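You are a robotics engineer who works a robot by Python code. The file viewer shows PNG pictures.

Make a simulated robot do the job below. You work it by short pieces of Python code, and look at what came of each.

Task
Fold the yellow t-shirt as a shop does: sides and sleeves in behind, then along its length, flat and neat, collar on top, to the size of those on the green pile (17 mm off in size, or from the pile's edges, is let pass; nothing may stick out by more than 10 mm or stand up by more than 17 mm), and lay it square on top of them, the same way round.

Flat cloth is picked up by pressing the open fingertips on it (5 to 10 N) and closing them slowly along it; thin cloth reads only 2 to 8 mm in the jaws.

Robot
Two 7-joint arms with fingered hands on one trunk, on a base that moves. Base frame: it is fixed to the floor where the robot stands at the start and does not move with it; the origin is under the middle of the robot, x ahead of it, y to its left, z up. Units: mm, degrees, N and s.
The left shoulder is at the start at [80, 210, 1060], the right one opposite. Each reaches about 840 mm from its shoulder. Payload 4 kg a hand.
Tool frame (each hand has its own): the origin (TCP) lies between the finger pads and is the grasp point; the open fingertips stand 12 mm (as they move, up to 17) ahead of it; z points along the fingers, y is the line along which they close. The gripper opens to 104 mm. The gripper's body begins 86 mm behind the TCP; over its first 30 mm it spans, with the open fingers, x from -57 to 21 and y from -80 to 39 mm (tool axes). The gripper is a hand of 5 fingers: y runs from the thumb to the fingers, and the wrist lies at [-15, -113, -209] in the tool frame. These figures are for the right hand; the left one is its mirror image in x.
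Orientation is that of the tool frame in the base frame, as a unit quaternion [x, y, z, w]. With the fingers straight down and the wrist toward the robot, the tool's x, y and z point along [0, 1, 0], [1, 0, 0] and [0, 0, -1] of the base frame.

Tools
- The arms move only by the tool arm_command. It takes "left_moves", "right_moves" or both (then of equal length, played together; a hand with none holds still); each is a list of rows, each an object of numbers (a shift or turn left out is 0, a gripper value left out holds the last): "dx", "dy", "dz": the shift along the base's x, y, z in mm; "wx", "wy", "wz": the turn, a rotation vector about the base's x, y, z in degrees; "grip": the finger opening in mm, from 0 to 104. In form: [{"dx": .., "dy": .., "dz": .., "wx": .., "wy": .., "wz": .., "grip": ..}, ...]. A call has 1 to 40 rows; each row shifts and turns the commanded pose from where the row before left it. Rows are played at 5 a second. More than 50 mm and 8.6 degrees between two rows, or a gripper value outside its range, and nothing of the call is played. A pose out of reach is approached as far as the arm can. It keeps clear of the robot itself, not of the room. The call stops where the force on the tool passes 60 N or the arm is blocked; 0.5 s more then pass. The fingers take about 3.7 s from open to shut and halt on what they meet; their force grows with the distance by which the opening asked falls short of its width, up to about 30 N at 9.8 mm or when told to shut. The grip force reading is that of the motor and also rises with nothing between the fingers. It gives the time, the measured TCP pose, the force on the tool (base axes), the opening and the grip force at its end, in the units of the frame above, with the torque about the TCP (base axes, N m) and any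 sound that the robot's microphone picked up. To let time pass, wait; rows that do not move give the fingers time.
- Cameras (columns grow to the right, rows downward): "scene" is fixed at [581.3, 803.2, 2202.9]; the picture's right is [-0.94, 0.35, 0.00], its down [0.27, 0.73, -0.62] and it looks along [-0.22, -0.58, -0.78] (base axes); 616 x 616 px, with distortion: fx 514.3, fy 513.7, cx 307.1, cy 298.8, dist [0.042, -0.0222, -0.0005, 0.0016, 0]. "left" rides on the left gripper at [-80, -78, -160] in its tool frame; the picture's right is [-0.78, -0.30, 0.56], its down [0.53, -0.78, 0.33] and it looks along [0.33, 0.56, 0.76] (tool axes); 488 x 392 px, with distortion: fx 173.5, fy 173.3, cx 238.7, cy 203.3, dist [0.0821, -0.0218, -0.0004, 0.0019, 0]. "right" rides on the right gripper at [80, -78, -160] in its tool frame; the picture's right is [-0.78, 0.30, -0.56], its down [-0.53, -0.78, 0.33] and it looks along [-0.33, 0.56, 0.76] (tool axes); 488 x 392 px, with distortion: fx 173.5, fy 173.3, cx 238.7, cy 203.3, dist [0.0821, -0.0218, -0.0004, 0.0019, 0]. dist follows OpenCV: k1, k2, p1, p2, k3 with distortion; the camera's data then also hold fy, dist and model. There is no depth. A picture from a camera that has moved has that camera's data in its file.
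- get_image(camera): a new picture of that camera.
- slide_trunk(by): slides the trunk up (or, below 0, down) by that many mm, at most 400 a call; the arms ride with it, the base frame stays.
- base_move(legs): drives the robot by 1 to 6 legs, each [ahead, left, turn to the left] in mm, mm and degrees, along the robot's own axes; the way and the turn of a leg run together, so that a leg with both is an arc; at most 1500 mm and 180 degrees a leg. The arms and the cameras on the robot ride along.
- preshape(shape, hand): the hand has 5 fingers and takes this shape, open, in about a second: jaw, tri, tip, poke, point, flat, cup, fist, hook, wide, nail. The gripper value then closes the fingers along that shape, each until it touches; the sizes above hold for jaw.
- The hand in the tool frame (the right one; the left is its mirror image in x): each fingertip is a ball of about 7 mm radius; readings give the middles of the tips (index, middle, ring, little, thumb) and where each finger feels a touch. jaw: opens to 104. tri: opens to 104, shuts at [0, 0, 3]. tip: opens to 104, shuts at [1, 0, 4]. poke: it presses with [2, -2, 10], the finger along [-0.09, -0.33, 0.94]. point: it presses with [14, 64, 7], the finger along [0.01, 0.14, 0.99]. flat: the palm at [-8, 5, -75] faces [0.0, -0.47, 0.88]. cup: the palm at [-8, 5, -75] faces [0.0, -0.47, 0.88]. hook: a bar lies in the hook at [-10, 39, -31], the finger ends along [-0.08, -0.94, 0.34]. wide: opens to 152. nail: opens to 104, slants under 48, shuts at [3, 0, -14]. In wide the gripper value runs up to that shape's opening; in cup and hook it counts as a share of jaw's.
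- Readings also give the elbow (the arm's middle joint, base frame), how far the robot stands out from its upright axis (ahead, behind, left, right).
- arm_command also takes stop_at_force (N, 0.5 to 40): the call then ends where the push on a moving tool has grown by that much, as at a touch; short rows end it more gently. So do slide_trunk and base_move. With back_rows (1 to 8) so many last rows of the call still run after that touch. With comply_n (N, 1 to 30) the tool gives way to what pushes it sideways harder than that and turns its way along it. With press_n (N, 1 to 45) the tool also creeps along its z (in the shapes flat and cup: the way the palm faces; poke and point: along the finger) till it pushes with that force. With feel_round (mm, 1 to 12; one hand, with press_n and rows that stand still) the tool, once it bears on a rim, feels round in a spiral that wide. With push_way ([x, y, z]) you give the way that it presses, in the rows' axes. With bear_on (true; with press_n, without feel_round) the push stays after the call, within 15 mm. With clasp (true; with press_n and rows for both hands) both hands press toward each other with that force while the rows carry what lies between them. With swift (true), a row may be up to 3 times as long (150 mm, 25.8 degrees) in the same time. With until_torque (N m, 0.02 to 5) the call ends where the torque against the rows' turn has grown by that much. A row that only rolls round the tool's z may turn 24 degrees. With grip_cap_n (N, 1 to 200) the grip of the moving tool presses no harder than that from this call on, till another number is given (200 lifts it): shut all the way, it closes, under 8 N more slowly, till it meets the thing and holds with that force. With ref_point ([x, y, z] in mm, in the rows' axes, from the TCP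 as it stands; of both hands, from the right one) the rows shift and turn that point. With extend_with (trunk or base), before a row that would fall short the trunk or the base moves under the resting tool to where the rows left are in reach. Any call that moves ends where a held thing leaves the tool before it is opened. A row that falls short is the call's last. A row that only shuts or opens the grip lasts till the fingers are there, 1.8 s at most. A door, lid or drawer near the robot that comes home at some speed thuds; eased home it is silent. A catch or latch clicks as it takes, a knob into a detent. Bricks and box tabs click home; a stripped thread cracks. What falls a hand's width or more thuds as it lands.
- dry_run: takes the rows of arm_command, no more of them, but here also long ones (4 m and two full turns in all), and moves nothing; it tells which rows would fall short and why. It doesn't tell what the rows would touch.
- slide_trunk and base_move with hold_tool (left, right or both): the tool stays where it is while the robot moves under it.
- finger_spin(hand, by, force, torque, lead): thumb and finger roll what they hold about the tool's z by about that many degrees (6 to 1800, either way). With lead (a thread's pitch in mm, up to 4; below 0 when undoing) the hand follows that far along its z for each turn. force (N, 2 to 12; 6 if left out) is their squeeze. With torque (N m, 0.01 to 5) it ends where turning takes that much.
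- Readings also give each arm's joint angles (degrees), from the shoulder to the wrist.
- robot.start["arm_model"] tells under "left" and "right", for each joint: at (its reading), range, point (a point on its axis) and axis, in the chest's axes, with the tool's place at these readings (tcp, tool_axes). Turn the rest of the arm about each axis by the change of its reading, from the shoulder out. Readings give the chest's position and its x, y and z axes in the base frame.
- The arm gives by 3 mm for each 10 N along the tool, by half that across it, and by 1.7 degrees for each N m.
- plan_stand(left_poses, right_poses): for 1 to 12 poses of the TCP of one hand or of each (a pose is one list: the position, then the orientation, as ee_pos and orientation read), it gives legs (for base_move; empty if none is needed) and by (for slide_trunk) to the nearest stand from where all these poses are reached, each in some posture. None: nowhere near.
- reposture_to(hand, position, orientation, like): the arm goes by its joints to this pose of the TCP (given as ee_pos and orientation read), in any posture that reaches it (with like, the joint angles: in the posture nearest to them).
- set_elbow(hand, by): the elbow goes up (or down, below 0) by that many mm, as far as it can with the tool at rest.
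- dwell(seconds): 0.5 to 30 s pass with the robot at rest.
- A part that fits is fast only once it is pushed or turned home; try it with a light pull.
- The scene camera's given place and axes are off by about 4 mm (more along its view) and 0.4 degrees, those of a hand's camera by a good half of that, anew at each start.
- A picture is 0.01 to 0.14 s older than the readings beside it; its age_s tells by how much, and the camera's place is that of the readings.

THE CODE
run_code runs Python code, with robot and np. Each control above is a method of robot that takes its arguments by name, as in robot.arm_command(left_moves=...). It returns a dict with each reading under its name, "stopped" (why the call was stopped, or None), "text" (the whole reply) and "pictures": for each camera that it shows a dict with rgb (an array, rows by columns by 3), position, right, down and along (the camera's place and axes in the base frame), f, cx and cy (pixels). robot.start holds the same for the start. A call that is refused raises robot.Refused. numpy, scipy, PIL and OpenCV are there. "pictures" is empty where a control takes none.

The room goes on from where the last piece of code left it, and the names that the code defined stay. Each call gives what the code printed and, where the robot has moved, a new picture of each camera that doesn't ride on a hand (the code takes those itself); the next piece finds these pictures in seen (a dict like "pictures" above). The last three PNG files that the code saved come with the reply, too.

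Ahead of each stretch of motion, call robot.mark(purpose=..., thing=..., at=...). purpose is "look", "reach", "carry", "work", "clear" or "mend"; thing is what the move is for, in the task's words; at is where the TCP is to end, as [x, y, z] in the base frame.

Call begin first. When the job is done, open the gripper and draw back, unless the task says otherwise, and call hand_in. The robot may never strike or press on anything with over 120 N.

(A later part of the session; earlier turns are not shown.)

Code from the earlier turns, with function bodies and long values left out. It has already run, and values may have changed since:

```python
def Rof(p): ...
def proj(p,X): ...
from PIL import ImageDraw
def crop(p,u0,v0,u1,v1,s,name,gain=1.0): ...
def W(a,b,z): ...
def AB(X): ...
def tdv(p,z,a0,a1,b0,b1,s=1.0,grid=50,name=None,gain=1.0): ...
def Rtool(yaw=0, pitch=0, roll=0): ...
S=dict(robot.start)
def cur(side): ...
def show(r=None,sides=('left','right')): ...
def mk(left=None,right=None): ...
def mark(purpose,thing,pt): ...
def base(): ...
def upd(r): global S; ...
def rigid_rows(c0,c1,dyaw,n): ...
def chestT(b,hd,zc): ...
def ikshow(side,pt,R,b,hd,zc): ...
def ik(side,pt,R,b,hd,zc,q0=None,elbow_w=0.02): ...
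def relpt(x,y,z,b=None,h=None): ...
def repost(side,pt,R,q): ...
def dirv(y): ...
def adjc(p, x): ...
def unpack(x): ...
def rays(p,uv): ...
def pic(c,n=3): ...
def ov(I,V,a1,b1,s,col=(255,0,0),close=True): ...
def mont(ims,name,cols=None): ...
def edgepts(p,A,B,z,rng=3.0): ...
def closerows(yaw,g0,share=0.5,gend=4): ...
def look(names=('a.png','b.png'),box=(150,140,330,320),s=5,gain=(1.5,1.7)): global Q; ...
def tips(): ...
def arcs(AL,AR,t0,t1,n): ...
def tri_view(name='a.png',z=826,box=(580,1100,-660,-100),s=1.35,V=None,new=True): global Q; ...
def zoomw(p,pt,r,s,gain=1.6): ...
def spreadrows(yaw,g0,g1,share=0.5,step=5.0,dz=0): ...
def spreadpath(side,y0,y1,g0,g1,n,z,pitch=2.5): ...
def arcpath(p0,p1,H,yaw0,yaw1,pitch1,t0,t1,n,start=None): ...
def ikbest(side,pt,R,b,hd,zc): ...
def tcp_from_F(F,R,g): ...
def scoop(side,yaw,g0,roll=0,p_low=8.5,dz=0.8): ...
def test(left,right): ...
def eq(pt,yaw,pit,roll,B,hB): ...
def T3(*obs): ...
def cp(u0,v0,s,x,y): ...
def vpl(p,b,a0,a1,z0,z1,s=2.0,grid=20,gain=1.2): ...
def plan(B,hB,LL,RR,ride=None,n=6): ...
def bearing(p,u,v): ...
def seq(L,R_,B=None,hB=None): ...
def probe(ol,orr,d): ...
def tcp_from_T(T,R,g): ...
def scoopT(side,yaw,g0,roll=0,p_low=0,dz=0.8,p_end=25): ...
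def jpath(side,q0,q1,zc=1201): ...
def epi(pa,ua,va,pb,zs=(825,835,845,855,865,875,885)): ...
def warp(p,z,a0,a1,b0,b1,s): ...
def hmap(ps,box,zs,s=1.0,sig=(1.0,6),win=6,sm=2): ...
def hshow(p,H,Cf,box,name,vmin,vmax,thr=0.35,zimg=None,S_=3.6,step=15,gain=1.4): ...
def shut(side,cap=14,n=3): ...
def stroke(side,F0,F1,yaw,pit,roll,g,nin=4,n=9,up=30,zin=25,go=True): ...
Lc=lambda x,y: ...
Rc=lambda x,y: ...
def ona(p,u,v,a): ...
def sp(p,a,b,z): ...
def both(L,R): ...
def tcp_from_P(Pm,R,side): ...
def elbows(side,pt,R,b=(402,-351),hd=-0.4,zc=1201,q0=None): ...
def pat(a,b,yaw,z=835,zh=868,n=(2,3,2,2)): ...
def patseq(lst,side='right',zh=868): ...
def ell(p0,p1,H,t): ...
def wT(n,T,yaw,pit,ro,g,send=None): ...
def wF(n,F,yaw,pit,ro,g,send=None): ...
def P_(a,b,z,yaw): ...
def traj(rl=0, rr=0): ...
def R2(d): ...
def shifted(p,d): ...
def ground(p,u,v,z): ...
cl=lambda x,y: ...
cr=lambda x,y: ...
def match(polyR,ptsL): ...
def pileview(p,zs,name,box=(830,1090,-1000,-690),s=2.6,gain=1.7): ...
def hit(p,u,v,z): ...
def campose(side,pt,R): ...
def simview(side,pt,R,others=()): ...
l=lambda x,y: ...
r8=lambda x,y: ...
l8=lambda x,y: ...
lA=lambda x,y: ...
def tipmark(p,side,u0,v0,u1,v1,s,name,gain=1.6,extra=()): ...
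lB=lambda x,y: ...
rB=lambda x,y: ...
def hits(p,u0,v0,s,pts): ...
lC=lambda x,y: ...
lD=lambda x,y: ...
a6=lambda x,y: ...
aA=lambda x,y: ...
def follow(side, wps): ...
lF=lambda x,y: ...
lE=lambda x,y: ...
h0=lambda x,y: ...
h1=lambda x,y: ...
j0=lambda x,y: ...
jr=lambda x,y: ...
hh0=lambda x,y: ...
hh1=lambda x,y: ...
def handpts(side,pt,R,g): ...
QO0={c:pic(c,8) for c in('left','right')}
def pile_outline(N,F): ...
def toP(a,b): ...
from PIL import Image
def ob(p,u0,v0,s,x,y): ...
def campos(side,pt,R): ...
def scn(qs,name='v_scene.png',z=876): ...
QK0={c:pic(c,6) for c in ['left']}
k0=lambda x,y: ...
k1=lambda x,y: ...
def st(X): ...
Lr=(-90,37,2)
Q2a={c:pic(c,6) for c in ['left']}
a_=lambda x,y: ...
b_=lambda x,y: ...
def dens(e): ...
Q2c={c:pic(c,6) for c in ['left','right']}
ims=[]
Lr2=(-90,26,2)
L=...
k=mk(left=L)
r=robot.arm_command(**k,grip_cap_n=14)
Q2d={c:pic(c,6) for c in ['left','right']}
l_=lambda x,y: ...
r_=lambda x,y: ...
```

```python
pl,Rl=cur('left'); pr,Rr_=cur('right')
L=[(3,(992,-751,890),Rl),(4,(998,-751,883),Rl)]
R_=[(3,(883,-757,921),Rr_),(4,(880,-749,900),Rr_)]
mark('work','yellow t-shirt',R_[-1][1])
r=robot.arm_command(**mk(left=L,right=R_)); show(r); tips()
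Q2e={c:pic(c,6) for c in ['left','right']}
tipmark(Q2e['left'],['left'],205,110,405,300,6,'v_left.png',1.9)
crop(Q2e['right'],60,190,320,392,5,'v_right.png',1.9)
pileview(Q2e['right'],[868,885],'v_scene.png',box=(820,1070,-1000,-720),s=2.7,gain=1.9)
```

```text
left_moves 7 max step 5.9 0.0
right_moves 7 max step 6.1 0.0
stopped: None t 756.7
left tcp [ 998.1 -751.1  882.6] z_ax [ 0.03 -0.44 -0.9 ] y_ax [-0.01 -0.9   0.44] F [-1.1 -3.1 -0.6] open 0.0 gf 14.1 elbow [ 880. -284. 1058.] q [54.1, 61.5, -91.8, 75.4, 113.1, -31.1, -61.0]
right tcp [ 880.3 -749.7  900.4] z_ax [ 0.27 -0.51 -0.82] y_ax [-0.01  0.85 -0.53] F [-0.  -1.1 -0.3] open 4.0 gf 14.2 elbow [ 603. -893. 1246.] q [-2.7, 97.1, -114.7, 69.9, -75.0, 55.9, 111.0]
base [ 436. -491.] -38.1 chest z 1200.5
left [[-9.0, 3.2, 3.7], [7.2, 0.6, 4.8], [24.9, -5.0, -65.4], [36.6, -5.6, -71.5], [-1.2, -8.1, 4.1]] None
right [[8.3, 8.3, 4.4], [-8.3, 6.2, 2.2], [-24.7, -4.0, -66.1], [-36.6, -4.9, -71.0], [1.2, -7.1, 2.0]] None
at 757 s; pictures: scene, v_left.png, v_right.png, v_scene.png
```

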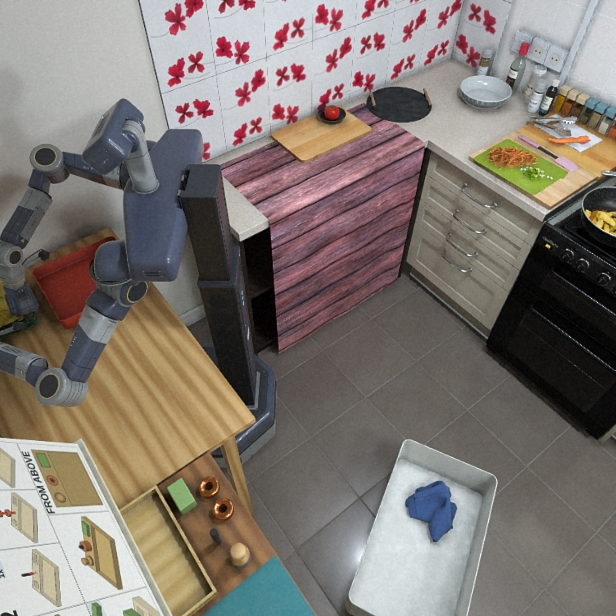

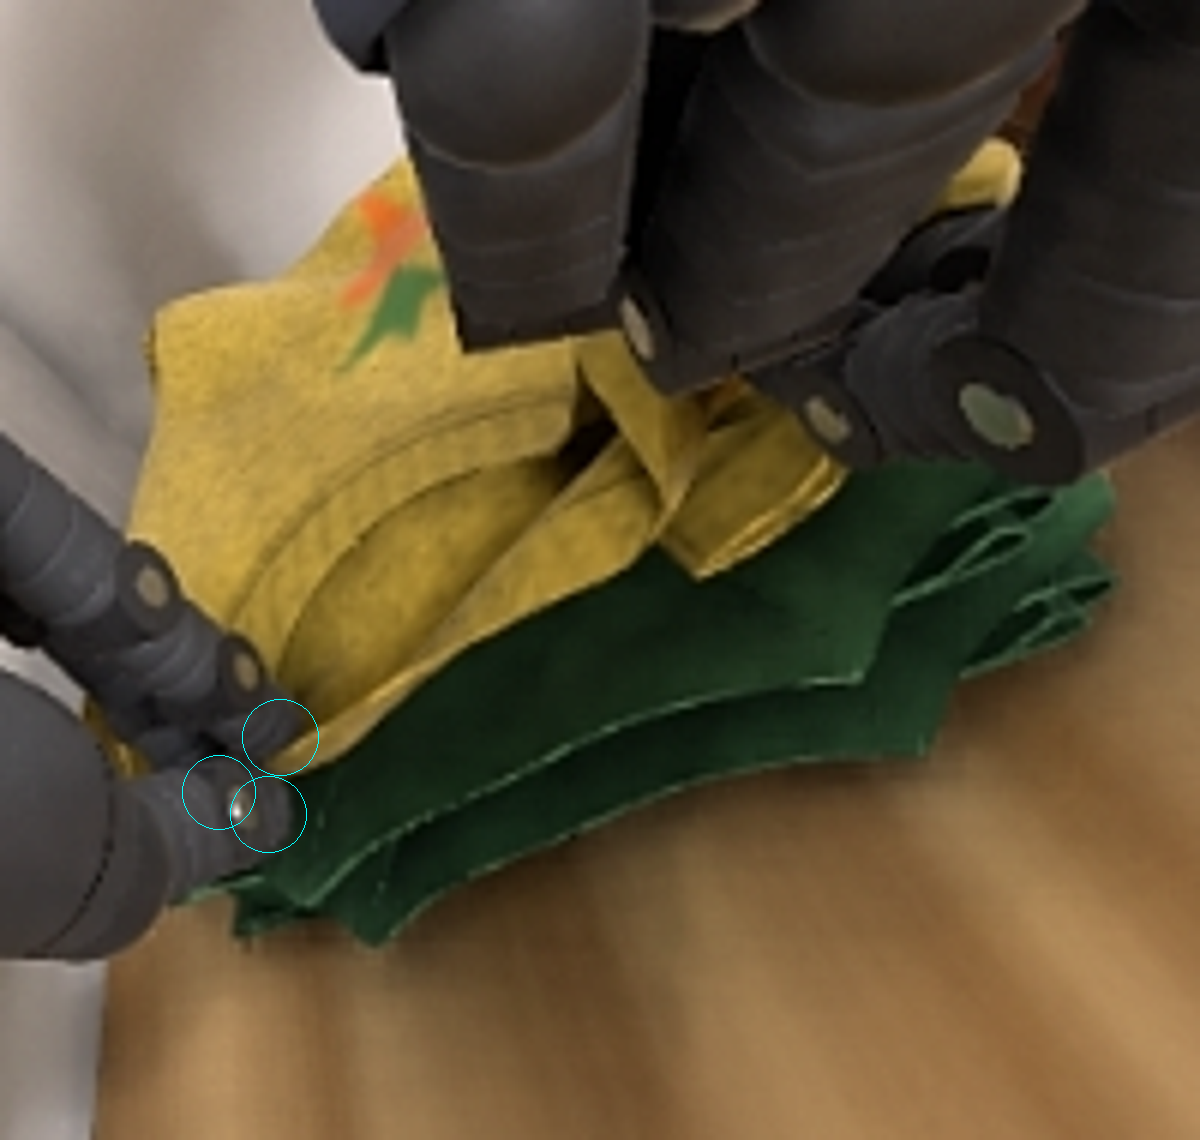

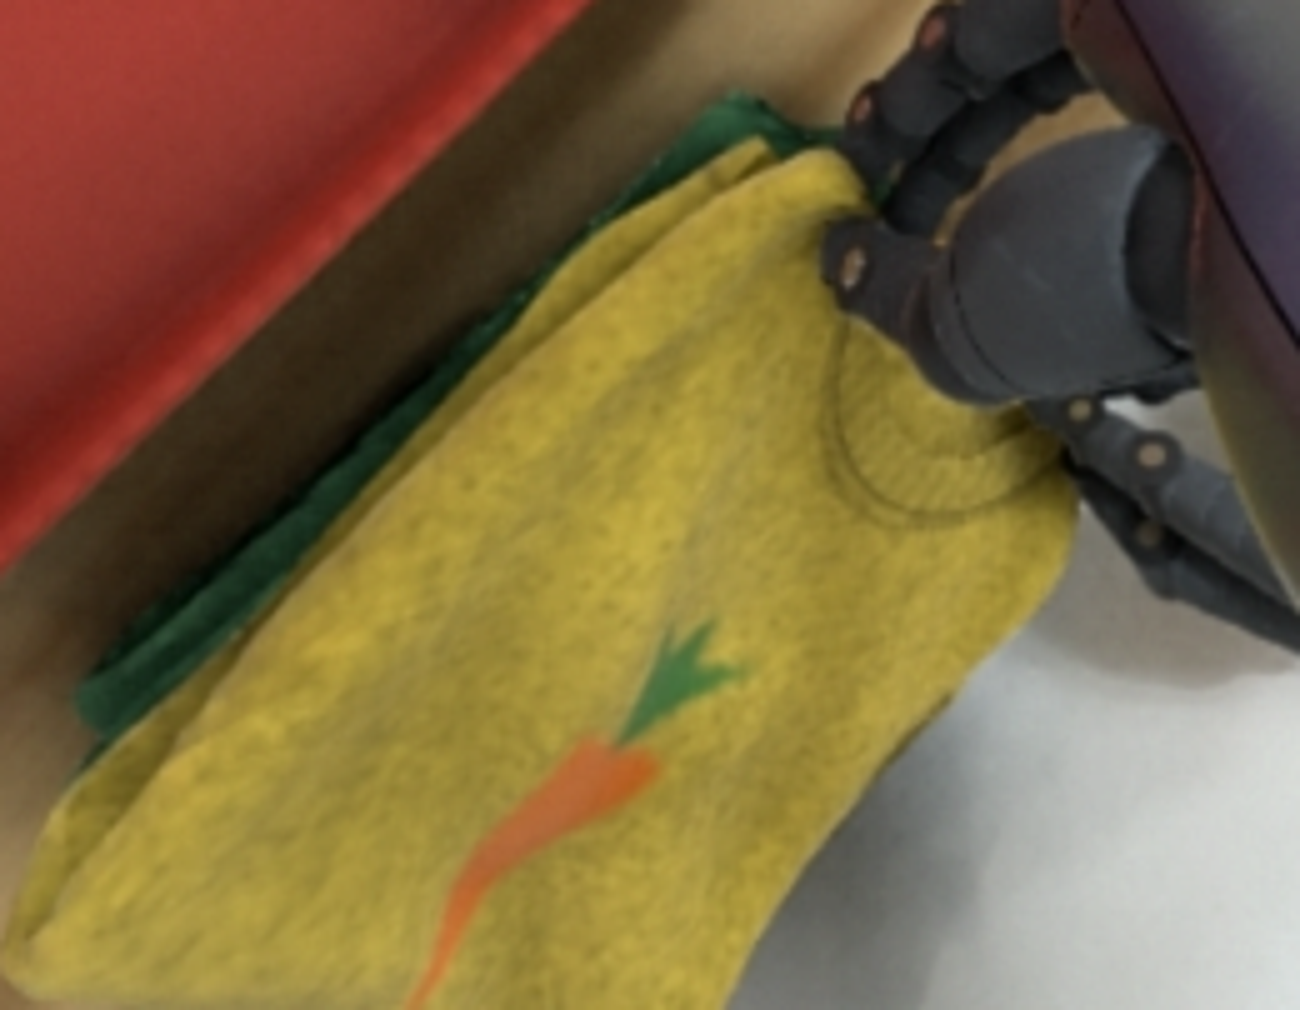

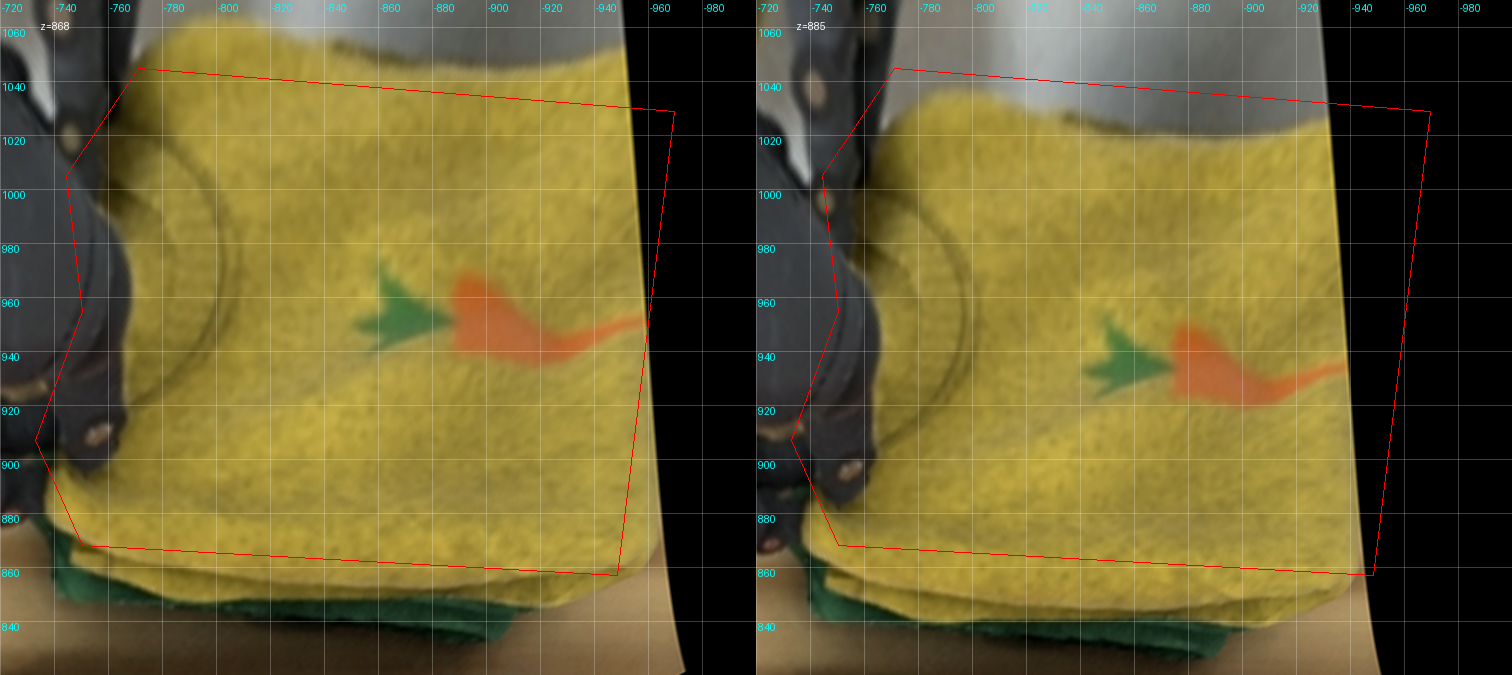

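```python
def Tpos(side):
    p,R=cur(side); return p+AB(R@np.array(S[side+'_fingertips'][4]))
def Fpos(side):
    p,R=cur(side); return p+AB(R@np.mean(S[side+'_fingertips'][:2],0))
print(Tpos('left').round(),Fpos('left').round(),Tpos('right').round(),Fpos('right').round())
L=[wT(4,(999,-731,877),-90,27,2,22,22),wT(3,(999,-728,897),-90,30,2,22),(2,(1000,-735,925),Rtool(-89,28,4)),(5,(1000,-745,945),Rtool(-87,26,8))]
R_=[wF(4,(883,-742,893),99,-34,-13,22,22),wF(3,(884,-722,892),98,-30,-13,22),(2,(876,-722,922),Rtool(96,-28,-13)),(5,(800,-810,958),Rtool(86,-24,-12))]
follow('right',R_)
mark('clear','yellow t-shirt',L[-1][1])
r=robot.arm_command(**mk(left=L,right=R_)); show(r); tips()
Q3={c:pic(c,8) for c in ['left','right','scene']}
crop(Q3['left'],230,70,450,280,5,'v_left.png',1.7)
crop(Q3['right'],165,190,315,345,7,'v_right.png',1.9)
pileview(Q3['left'],[868,882],'v_scene.png',box=(820,1070,-990,-710),s=2.7,gain=1.7)
```

```text
[ 997. -746.  875.] [ 997. -755.  880.] [ 880. -757.  902.] [ 881. -745.  894.]
right q [  19.  104. -108.   85.  -66.   58.  113.] elbow/wrist end (array([ 508., -957., 1280.]), array([ 764., -826., 1193.])) min b elbow -957.0 min z 1238.0
left_moves 14 max step 10.0 1.5
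right_moves 14 max step 39.1 2.0
stopped: None t 760.0
left tcp [ 999.6 -744.6  945.4] z_ax [ 0.15 -0.43 -0.89] y_ax [-0.02 -0.9   0.44] F [-0.6 -1.1 -1.1] open 23.0 gf 0.1 elbow [ 899. -263. 1122.] q [57.0, 74.3, -97.4, 86.9, 106.6, -22.3, -45.4]
right tcp [ 799.3 -809.9  958.2] z_ax [ 0.16 -0.42 -0.89] y_ax [ 0.15  0.91 -0.4 ] F [-1.  -0.8 -0.2] open 23.0 gf 0.0 elbow [ 507. -960. 1285.] q [20.0, 105.1, -107.6, 87.5, -66.8, 57.2, 114.1]
base [ 436. -491.] -38.1 chest z 1200.4
left [[-7.8, 17.6, 4.5], [8.8, 18.9, 4.6], [25.3, -7.0, -55.3], [36.0, -7.7, -61.7], [0.0, -19.1, 2.7]] None
right [[7.8, 17.9, 4.5], [-9.0, 17.4, 3.0], [-24.9, -6.7, -55.5], [-36.4, -7.8, -62.0], [-0.1, -19.2, 2.9]] None
at 760 s; pictures: scene, v_left.png, v_right.png, v_scene.png
```

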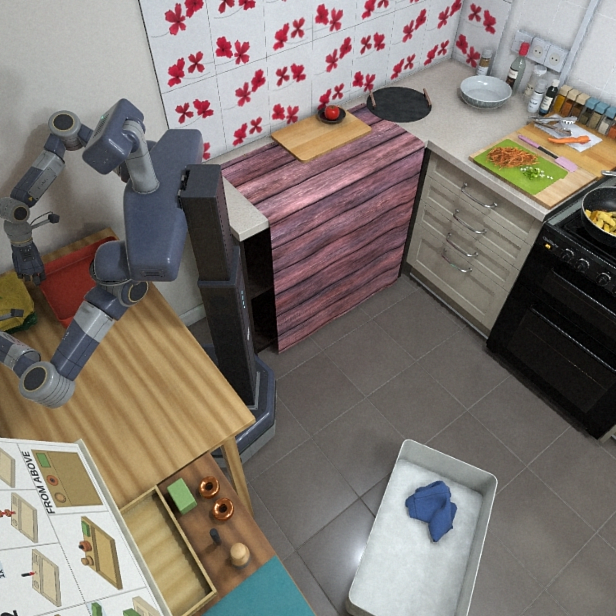

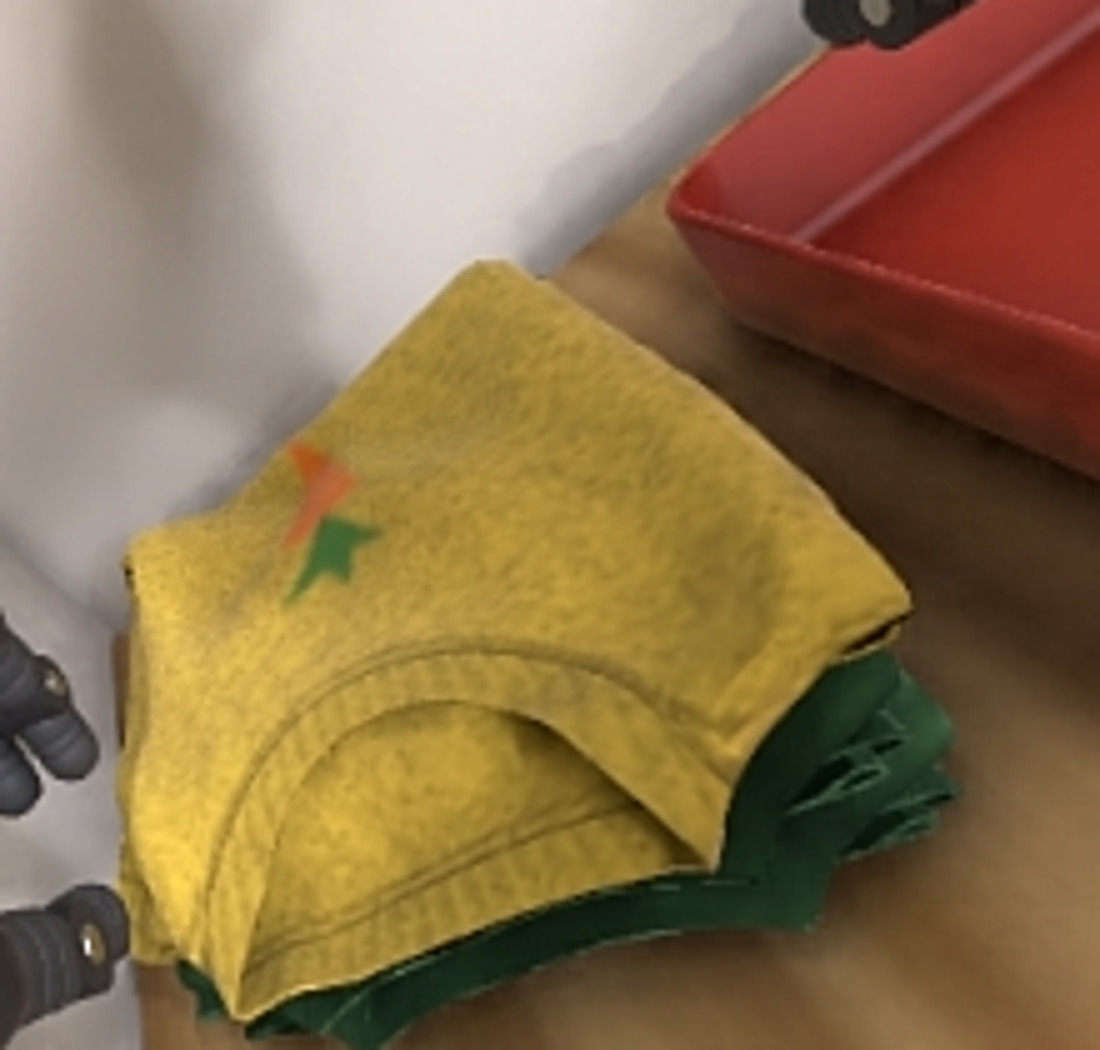

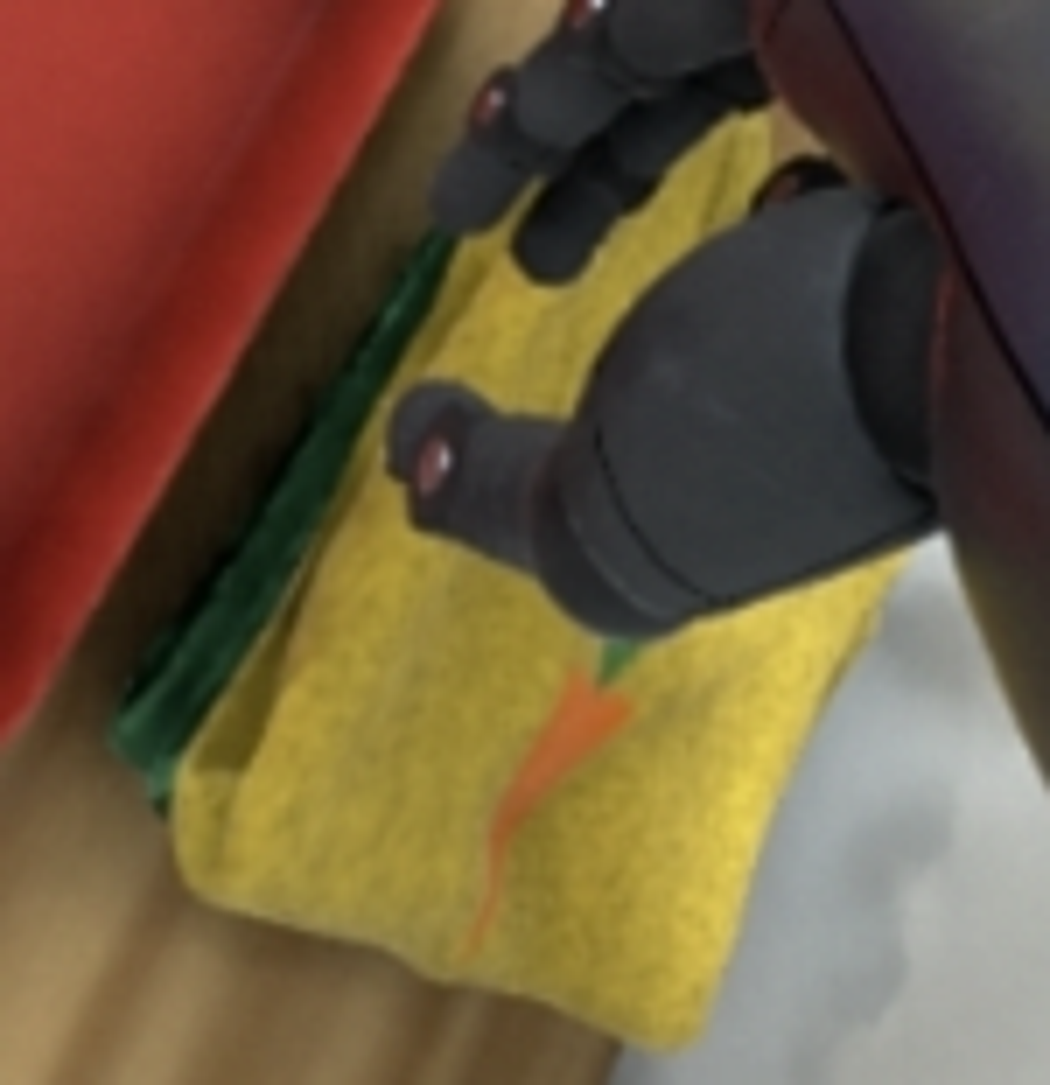

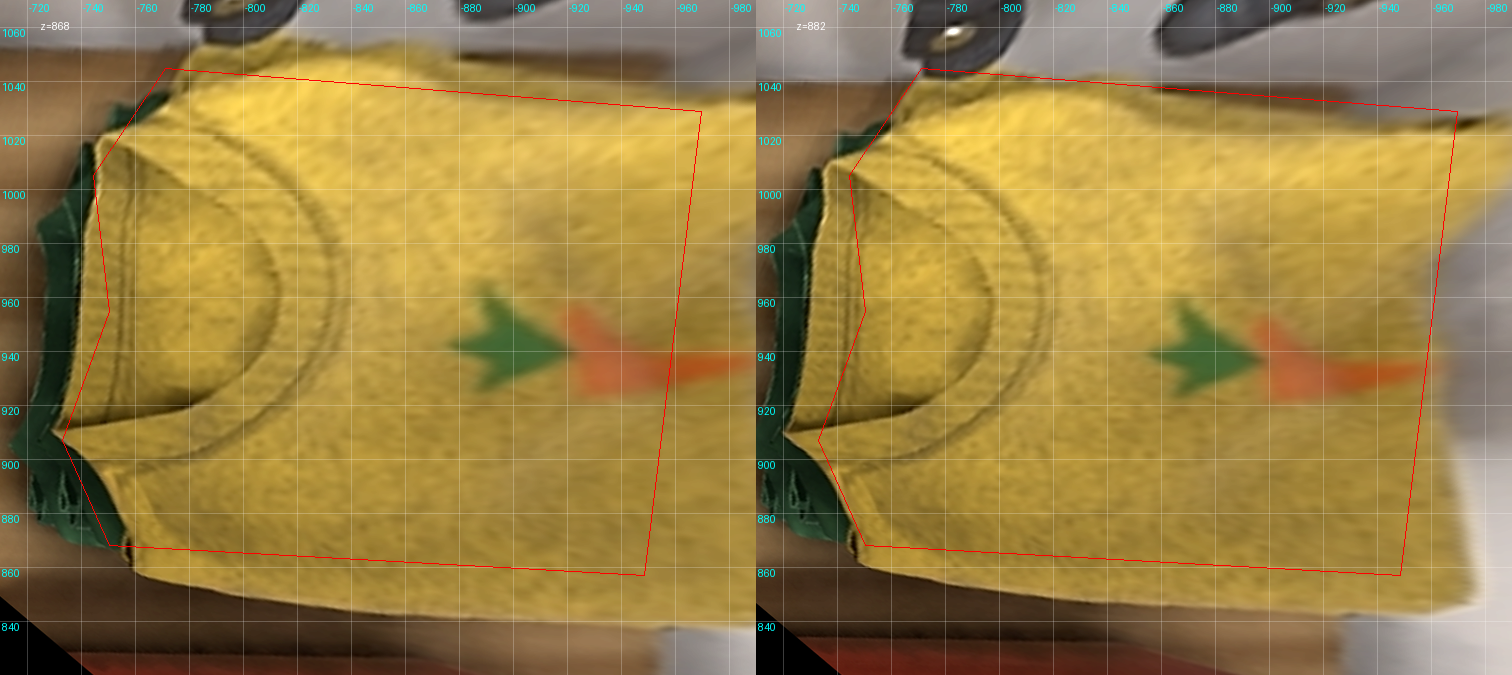

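```python
L=[(4,(985,-815,950),Rtool(-90,24,6))]
mark('reach','yellow t-shirt',L[-1][1])
r=robot.arm_command(**mk(left=L)); show(r,('left',))
Q4={c:pic(c,8) for c in ['left']}
print(AB(Q3['left']['position']).round(),AB(Q4['left']['position']).round())
crop(Q4['left'],220,110,460,370,5,'v_left.png',1.7)
box=(830,1070,-990,-710)
H,Cf=hmap([Q4['left'],Q3['left']],box,np.arange(855,920,1.0),win=5)
hshow(Q4['left'],H,Cf,box,'v_scene.png',855,910,zimg=884,S_=3.2,step=15)
mont([Image.fromarray(np.clip(q['left']['rgb'][v:v+150,u:u+70]*1.6,0,255).astype(np.uint8)).resize((560,1200),Image.BICUBIC) for q,u,v in ((Q3,240,150),(Q4,235,190))],'v_right.png',2)
```

```text
left_moves 4 max step 21.4 1.0
stopped: None t 761.4
left tcp [ 985.4 -815.4  949.9] z_ax [ 0.1  -0.4  -0.91] y_ax [-0.04 -0.91  0.4 ] F [ 0.1 -0.  -1.7] open 23.0 gf 0.1 elbow [ 923. -334. 1142.] q [42.5, 78.4, -97.1, 77.9, 106.9, -22.3, -37.6]
base [ 436. -491.] -38.1 chest z 1200.0
[ 899. -614. 1043.] [ 894. -685. 1056.]
at 761 s; pictures: scene, v_left.png, v_scene.png, v_right.png
```

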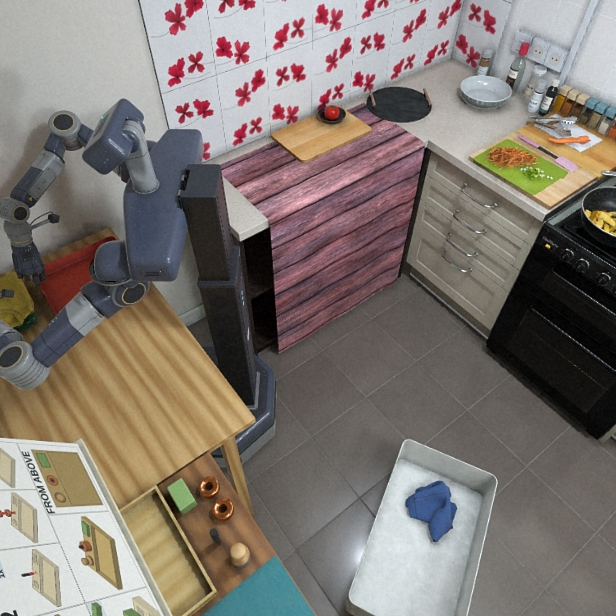

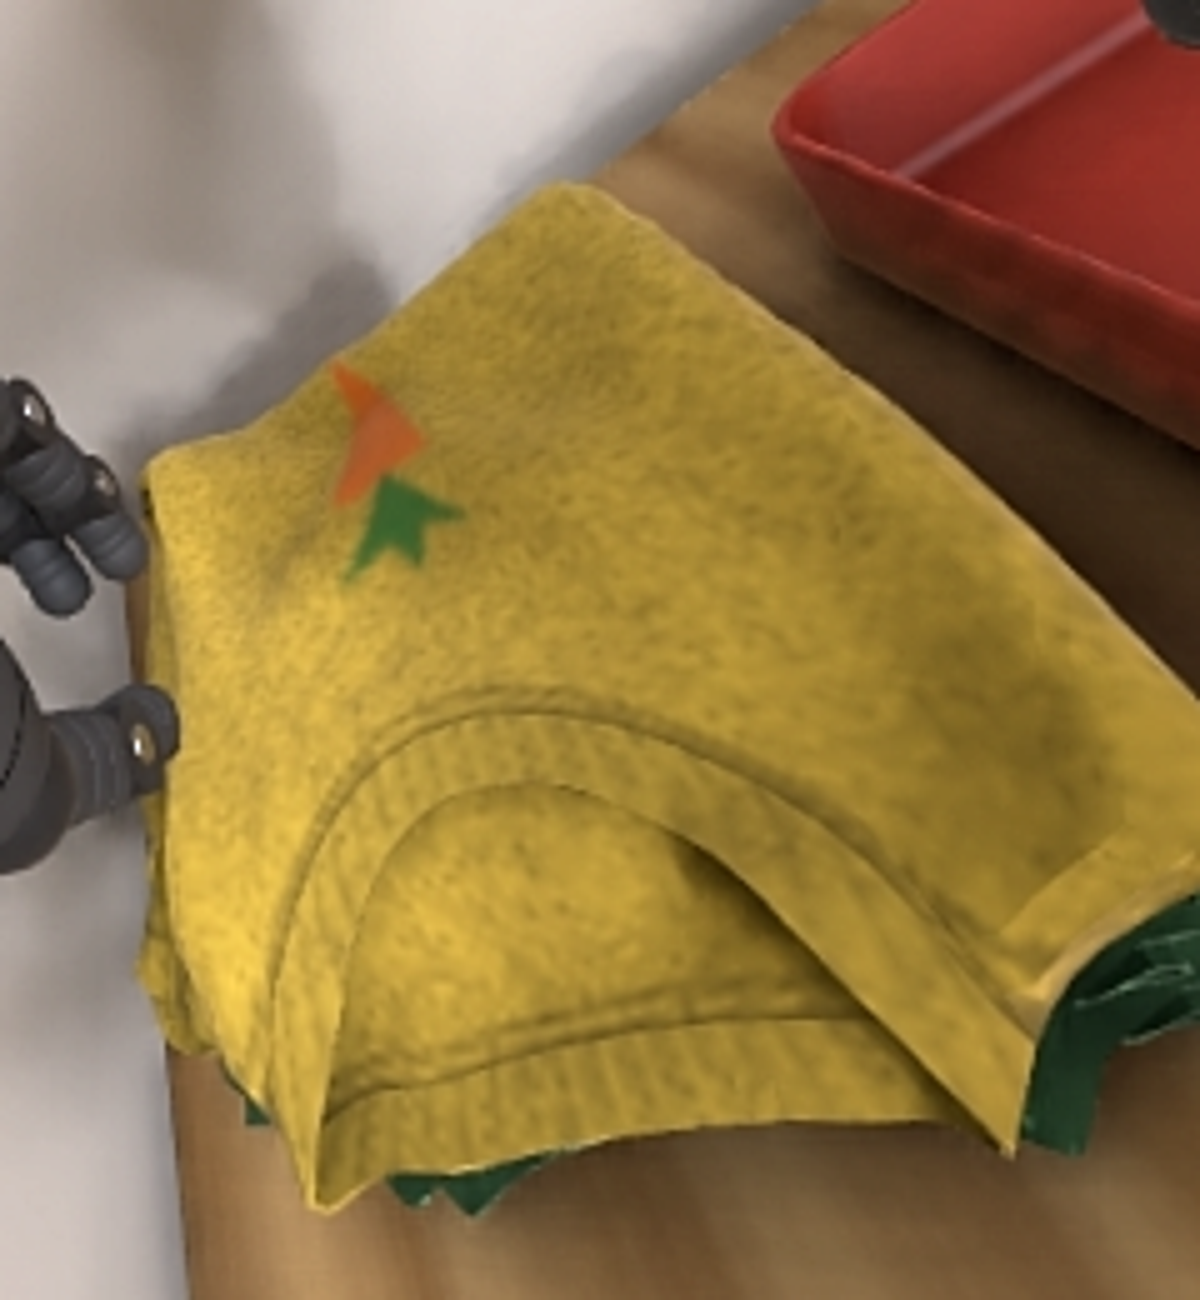

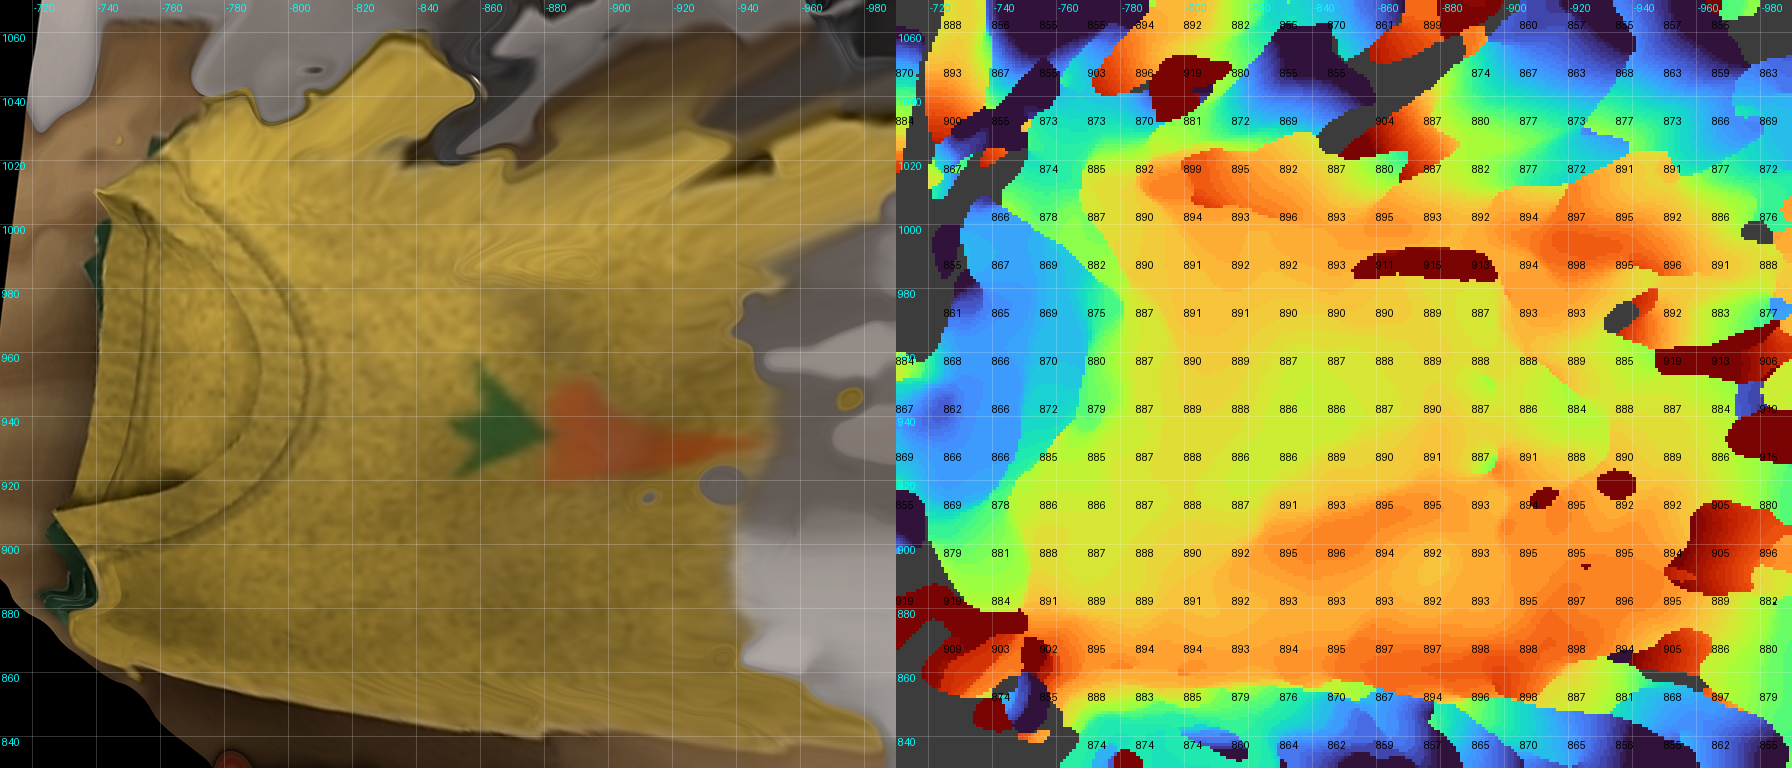

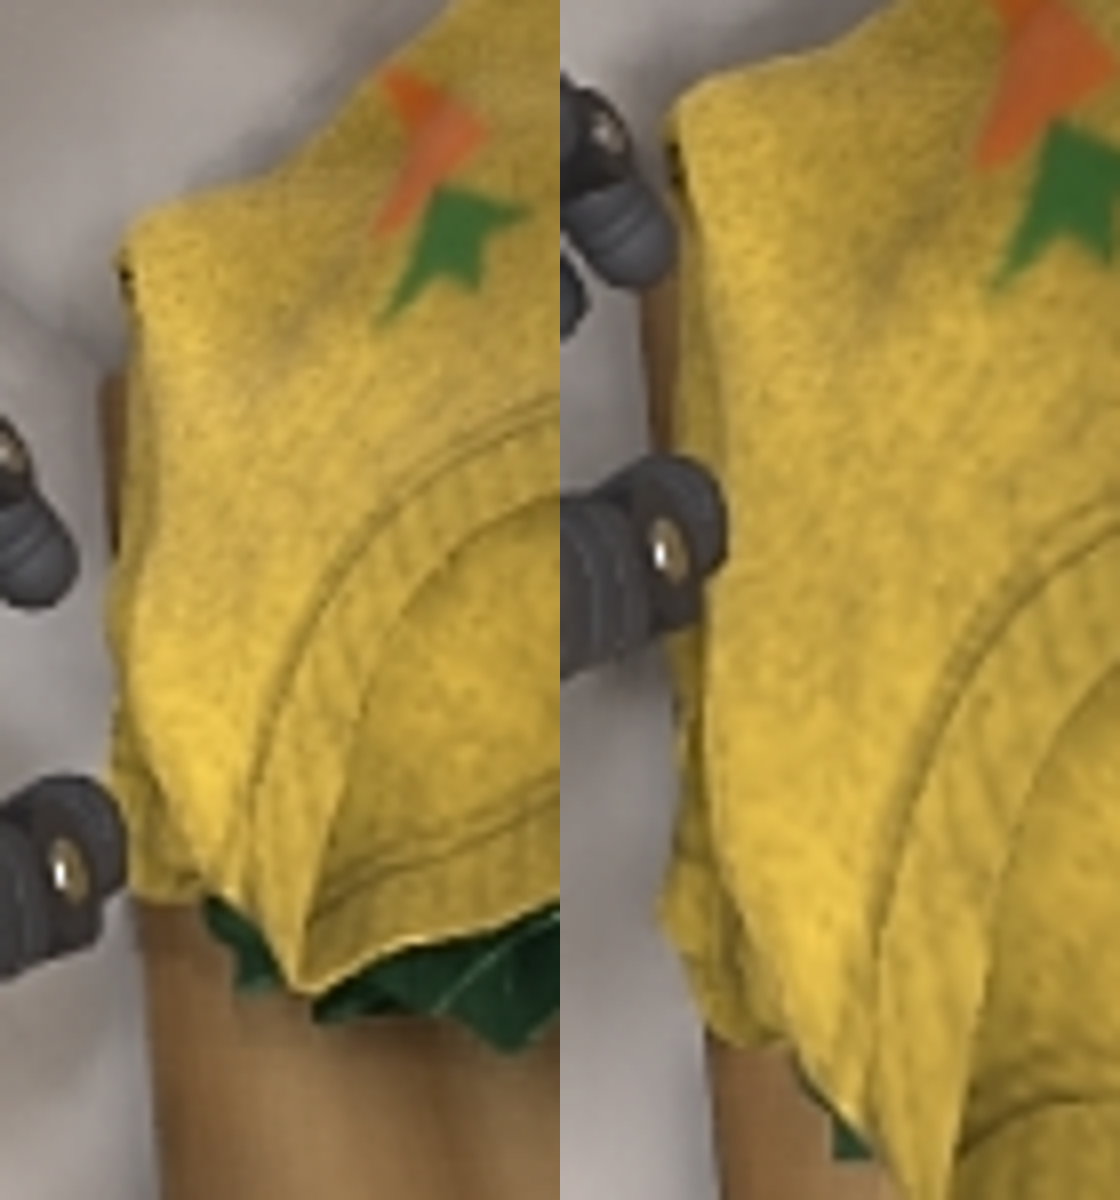

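```python
ims=[]
for z in (866,874,882,890):
    for q in (Q3,Q4,QK0):
        I=tdv(q['left'],z,995,1065,-900,-740,3.6,grid=20,gain=1.6); ImageDraw.Draw(I).text((40,20),'z=%d'%z); ims.append(I)
mont(ims,'v_scene.png',3)
ims=[]
for z in (866,876,890):
    for p in (Q4['left'],Q3['right'],Q3['scene']):
        I=tdv(p,z,820,900,-980,-730,2.4,grid=20,gain=1.6); ImageDraw.Draw(I).text((40,20),'z=%d'%z); ims.append(I)
mont(ims,'v_right.png',3)
pileview(Q3['right'],[880,895],'v_left.png',box=(820,1070,-1000,-780),s=3.2,gain=1.9)
```

```text
at 761 s; pictures: v_scene.png, v_right.png, v_left.png
```

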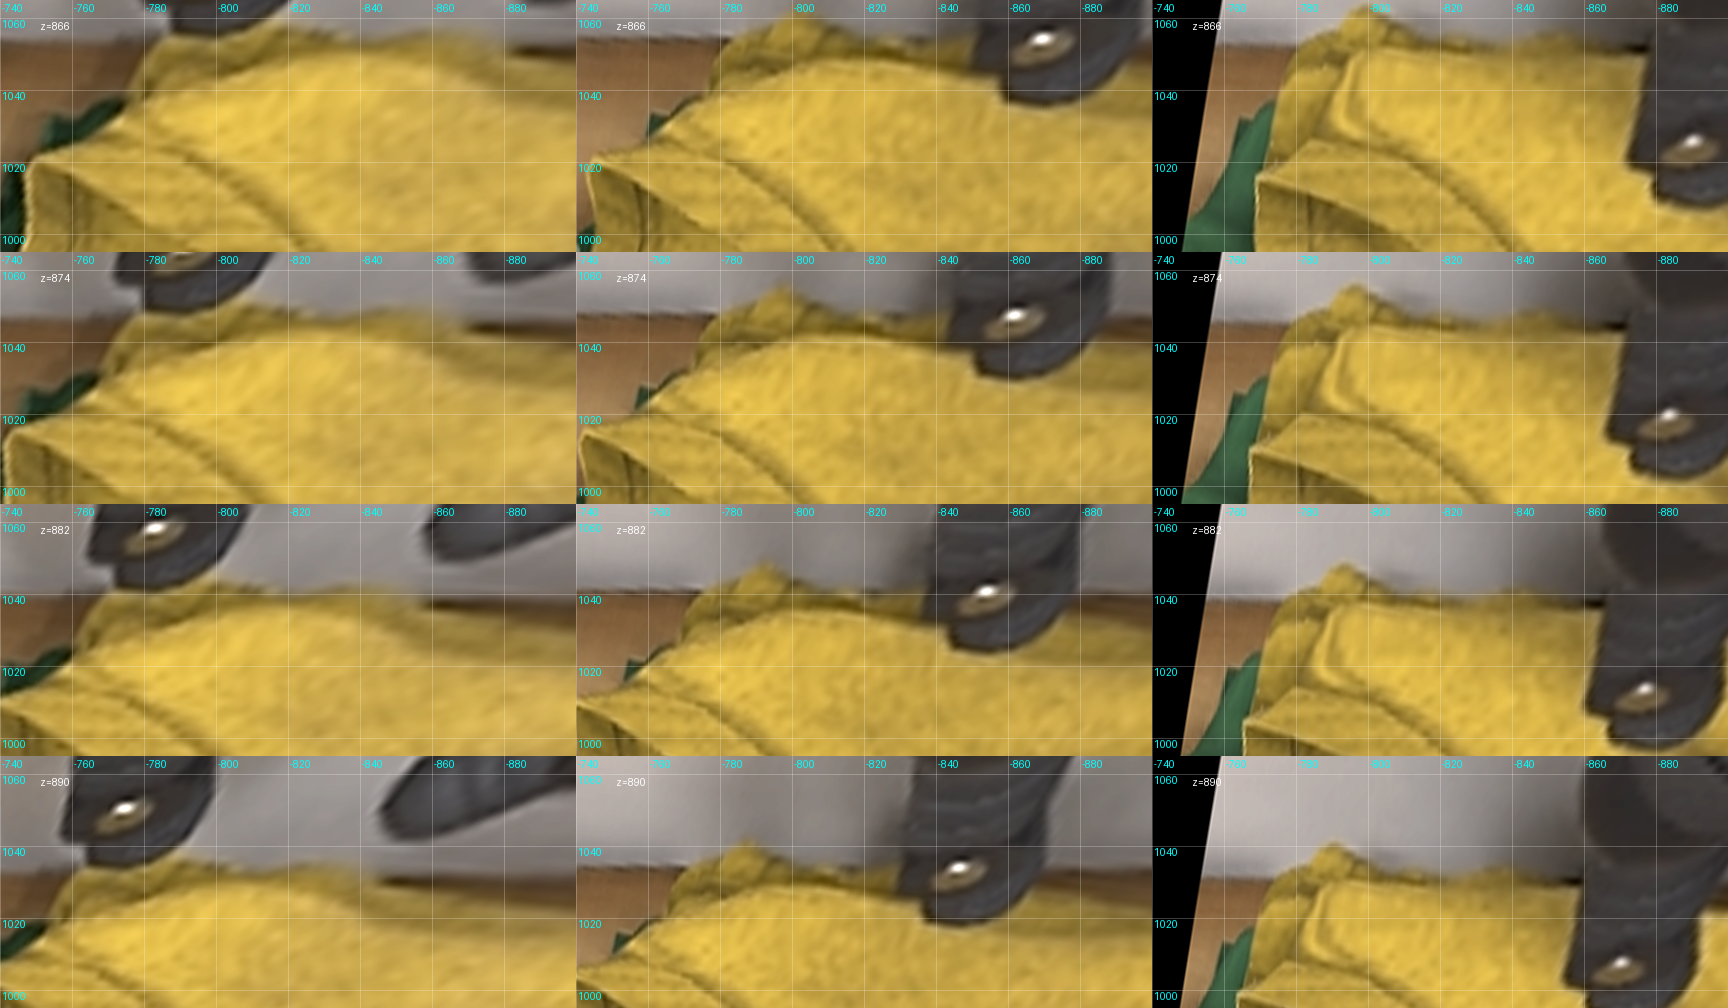

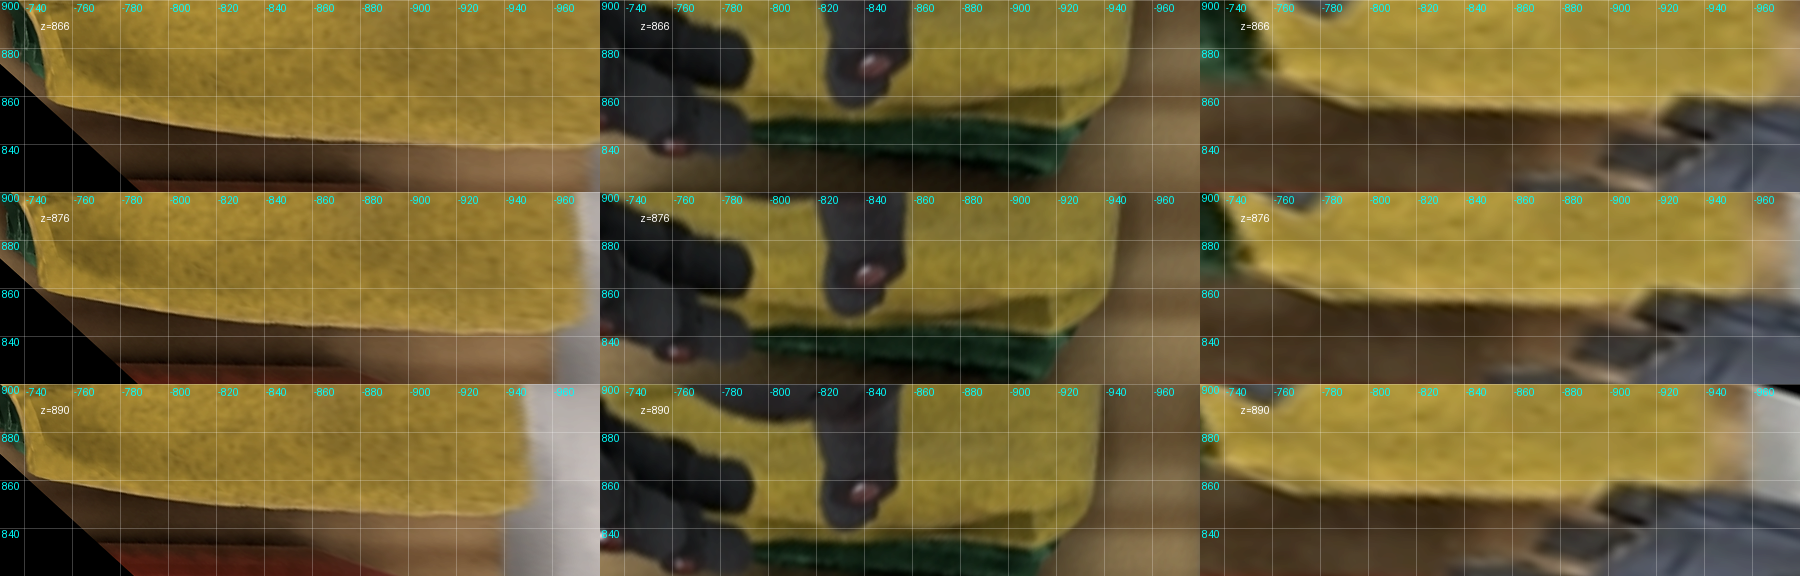

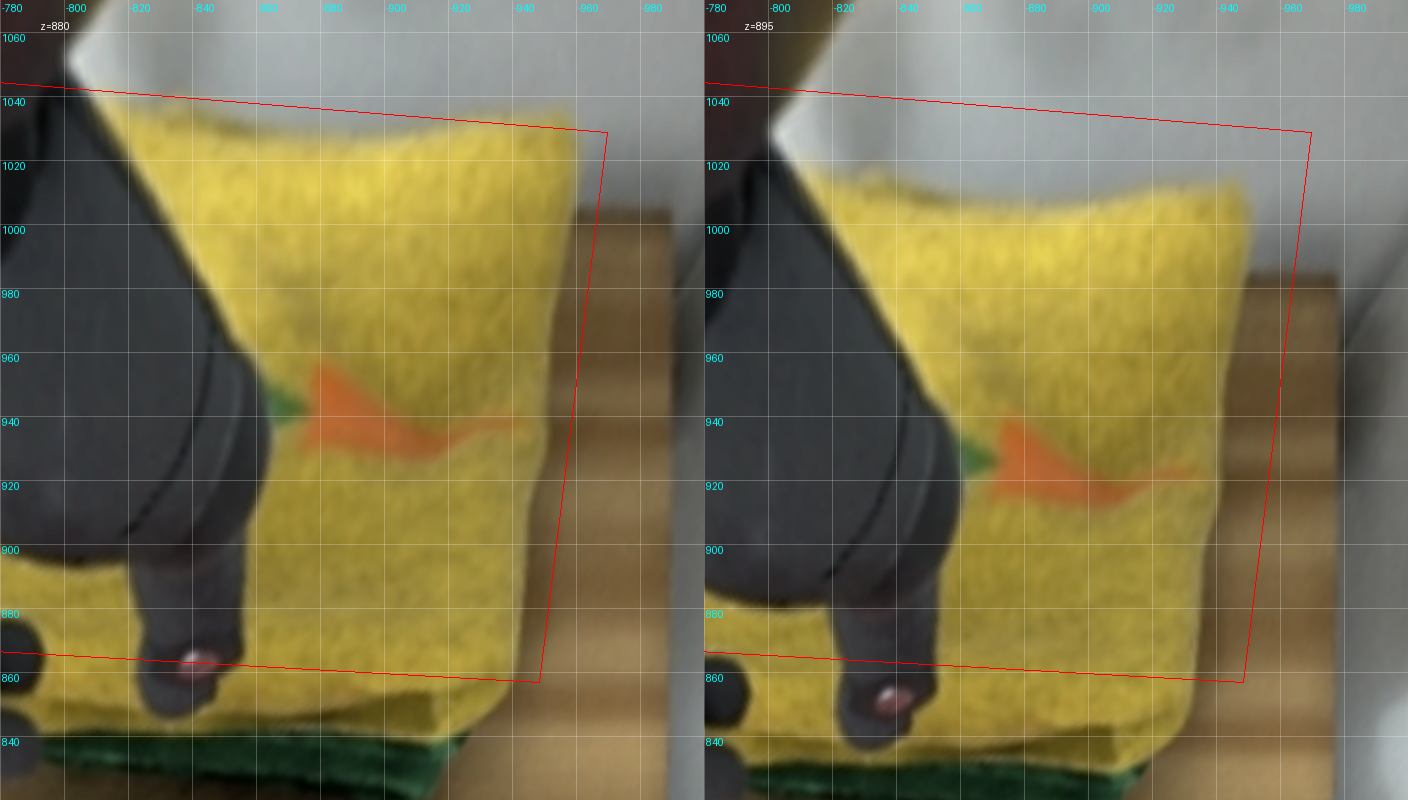

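```python
def around(p,pt,r=22,s=18,gain=1.7):
    u,v=proj(p,W(*pt)[None])[0]; u,v=int(u),int(v)
    a=np.pad(p['rgb'],((r,r),(r,r),(0,0)))[v:v+2*r,u:u+2*r]
    return Image.fromarray(np.clip(a*gain,0,255).astype(np.uint8)).resize((2*r*s//2*1,2*r*s//2*1),Image.BICUBIC)
ims=[around(q['left'],pt,26,24) for q,pt in ((QO0,(1040,-785,880)),(QK0,(1040,-793,880)),(Q4,(1040,-793,880)))]
mont(ims,'v_left.png',3)
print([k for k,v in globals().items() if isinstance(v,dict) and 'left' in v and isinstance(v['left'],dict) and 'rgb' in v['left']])
```

```text
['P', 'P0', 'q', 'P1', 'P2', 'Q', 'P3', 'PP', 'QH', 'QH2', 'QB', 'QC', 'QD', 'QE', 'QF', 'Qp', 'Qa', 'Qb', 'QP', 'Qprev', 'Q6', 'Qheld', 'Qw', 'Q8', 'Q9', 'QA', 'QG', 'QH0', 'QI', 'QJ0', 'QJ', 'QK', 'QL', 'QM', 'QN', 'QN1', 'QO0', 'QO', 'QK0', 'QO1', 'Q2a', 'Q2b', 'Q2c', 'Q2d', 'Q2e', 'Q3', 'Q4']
at 761 s; pictures: v_left.png
```

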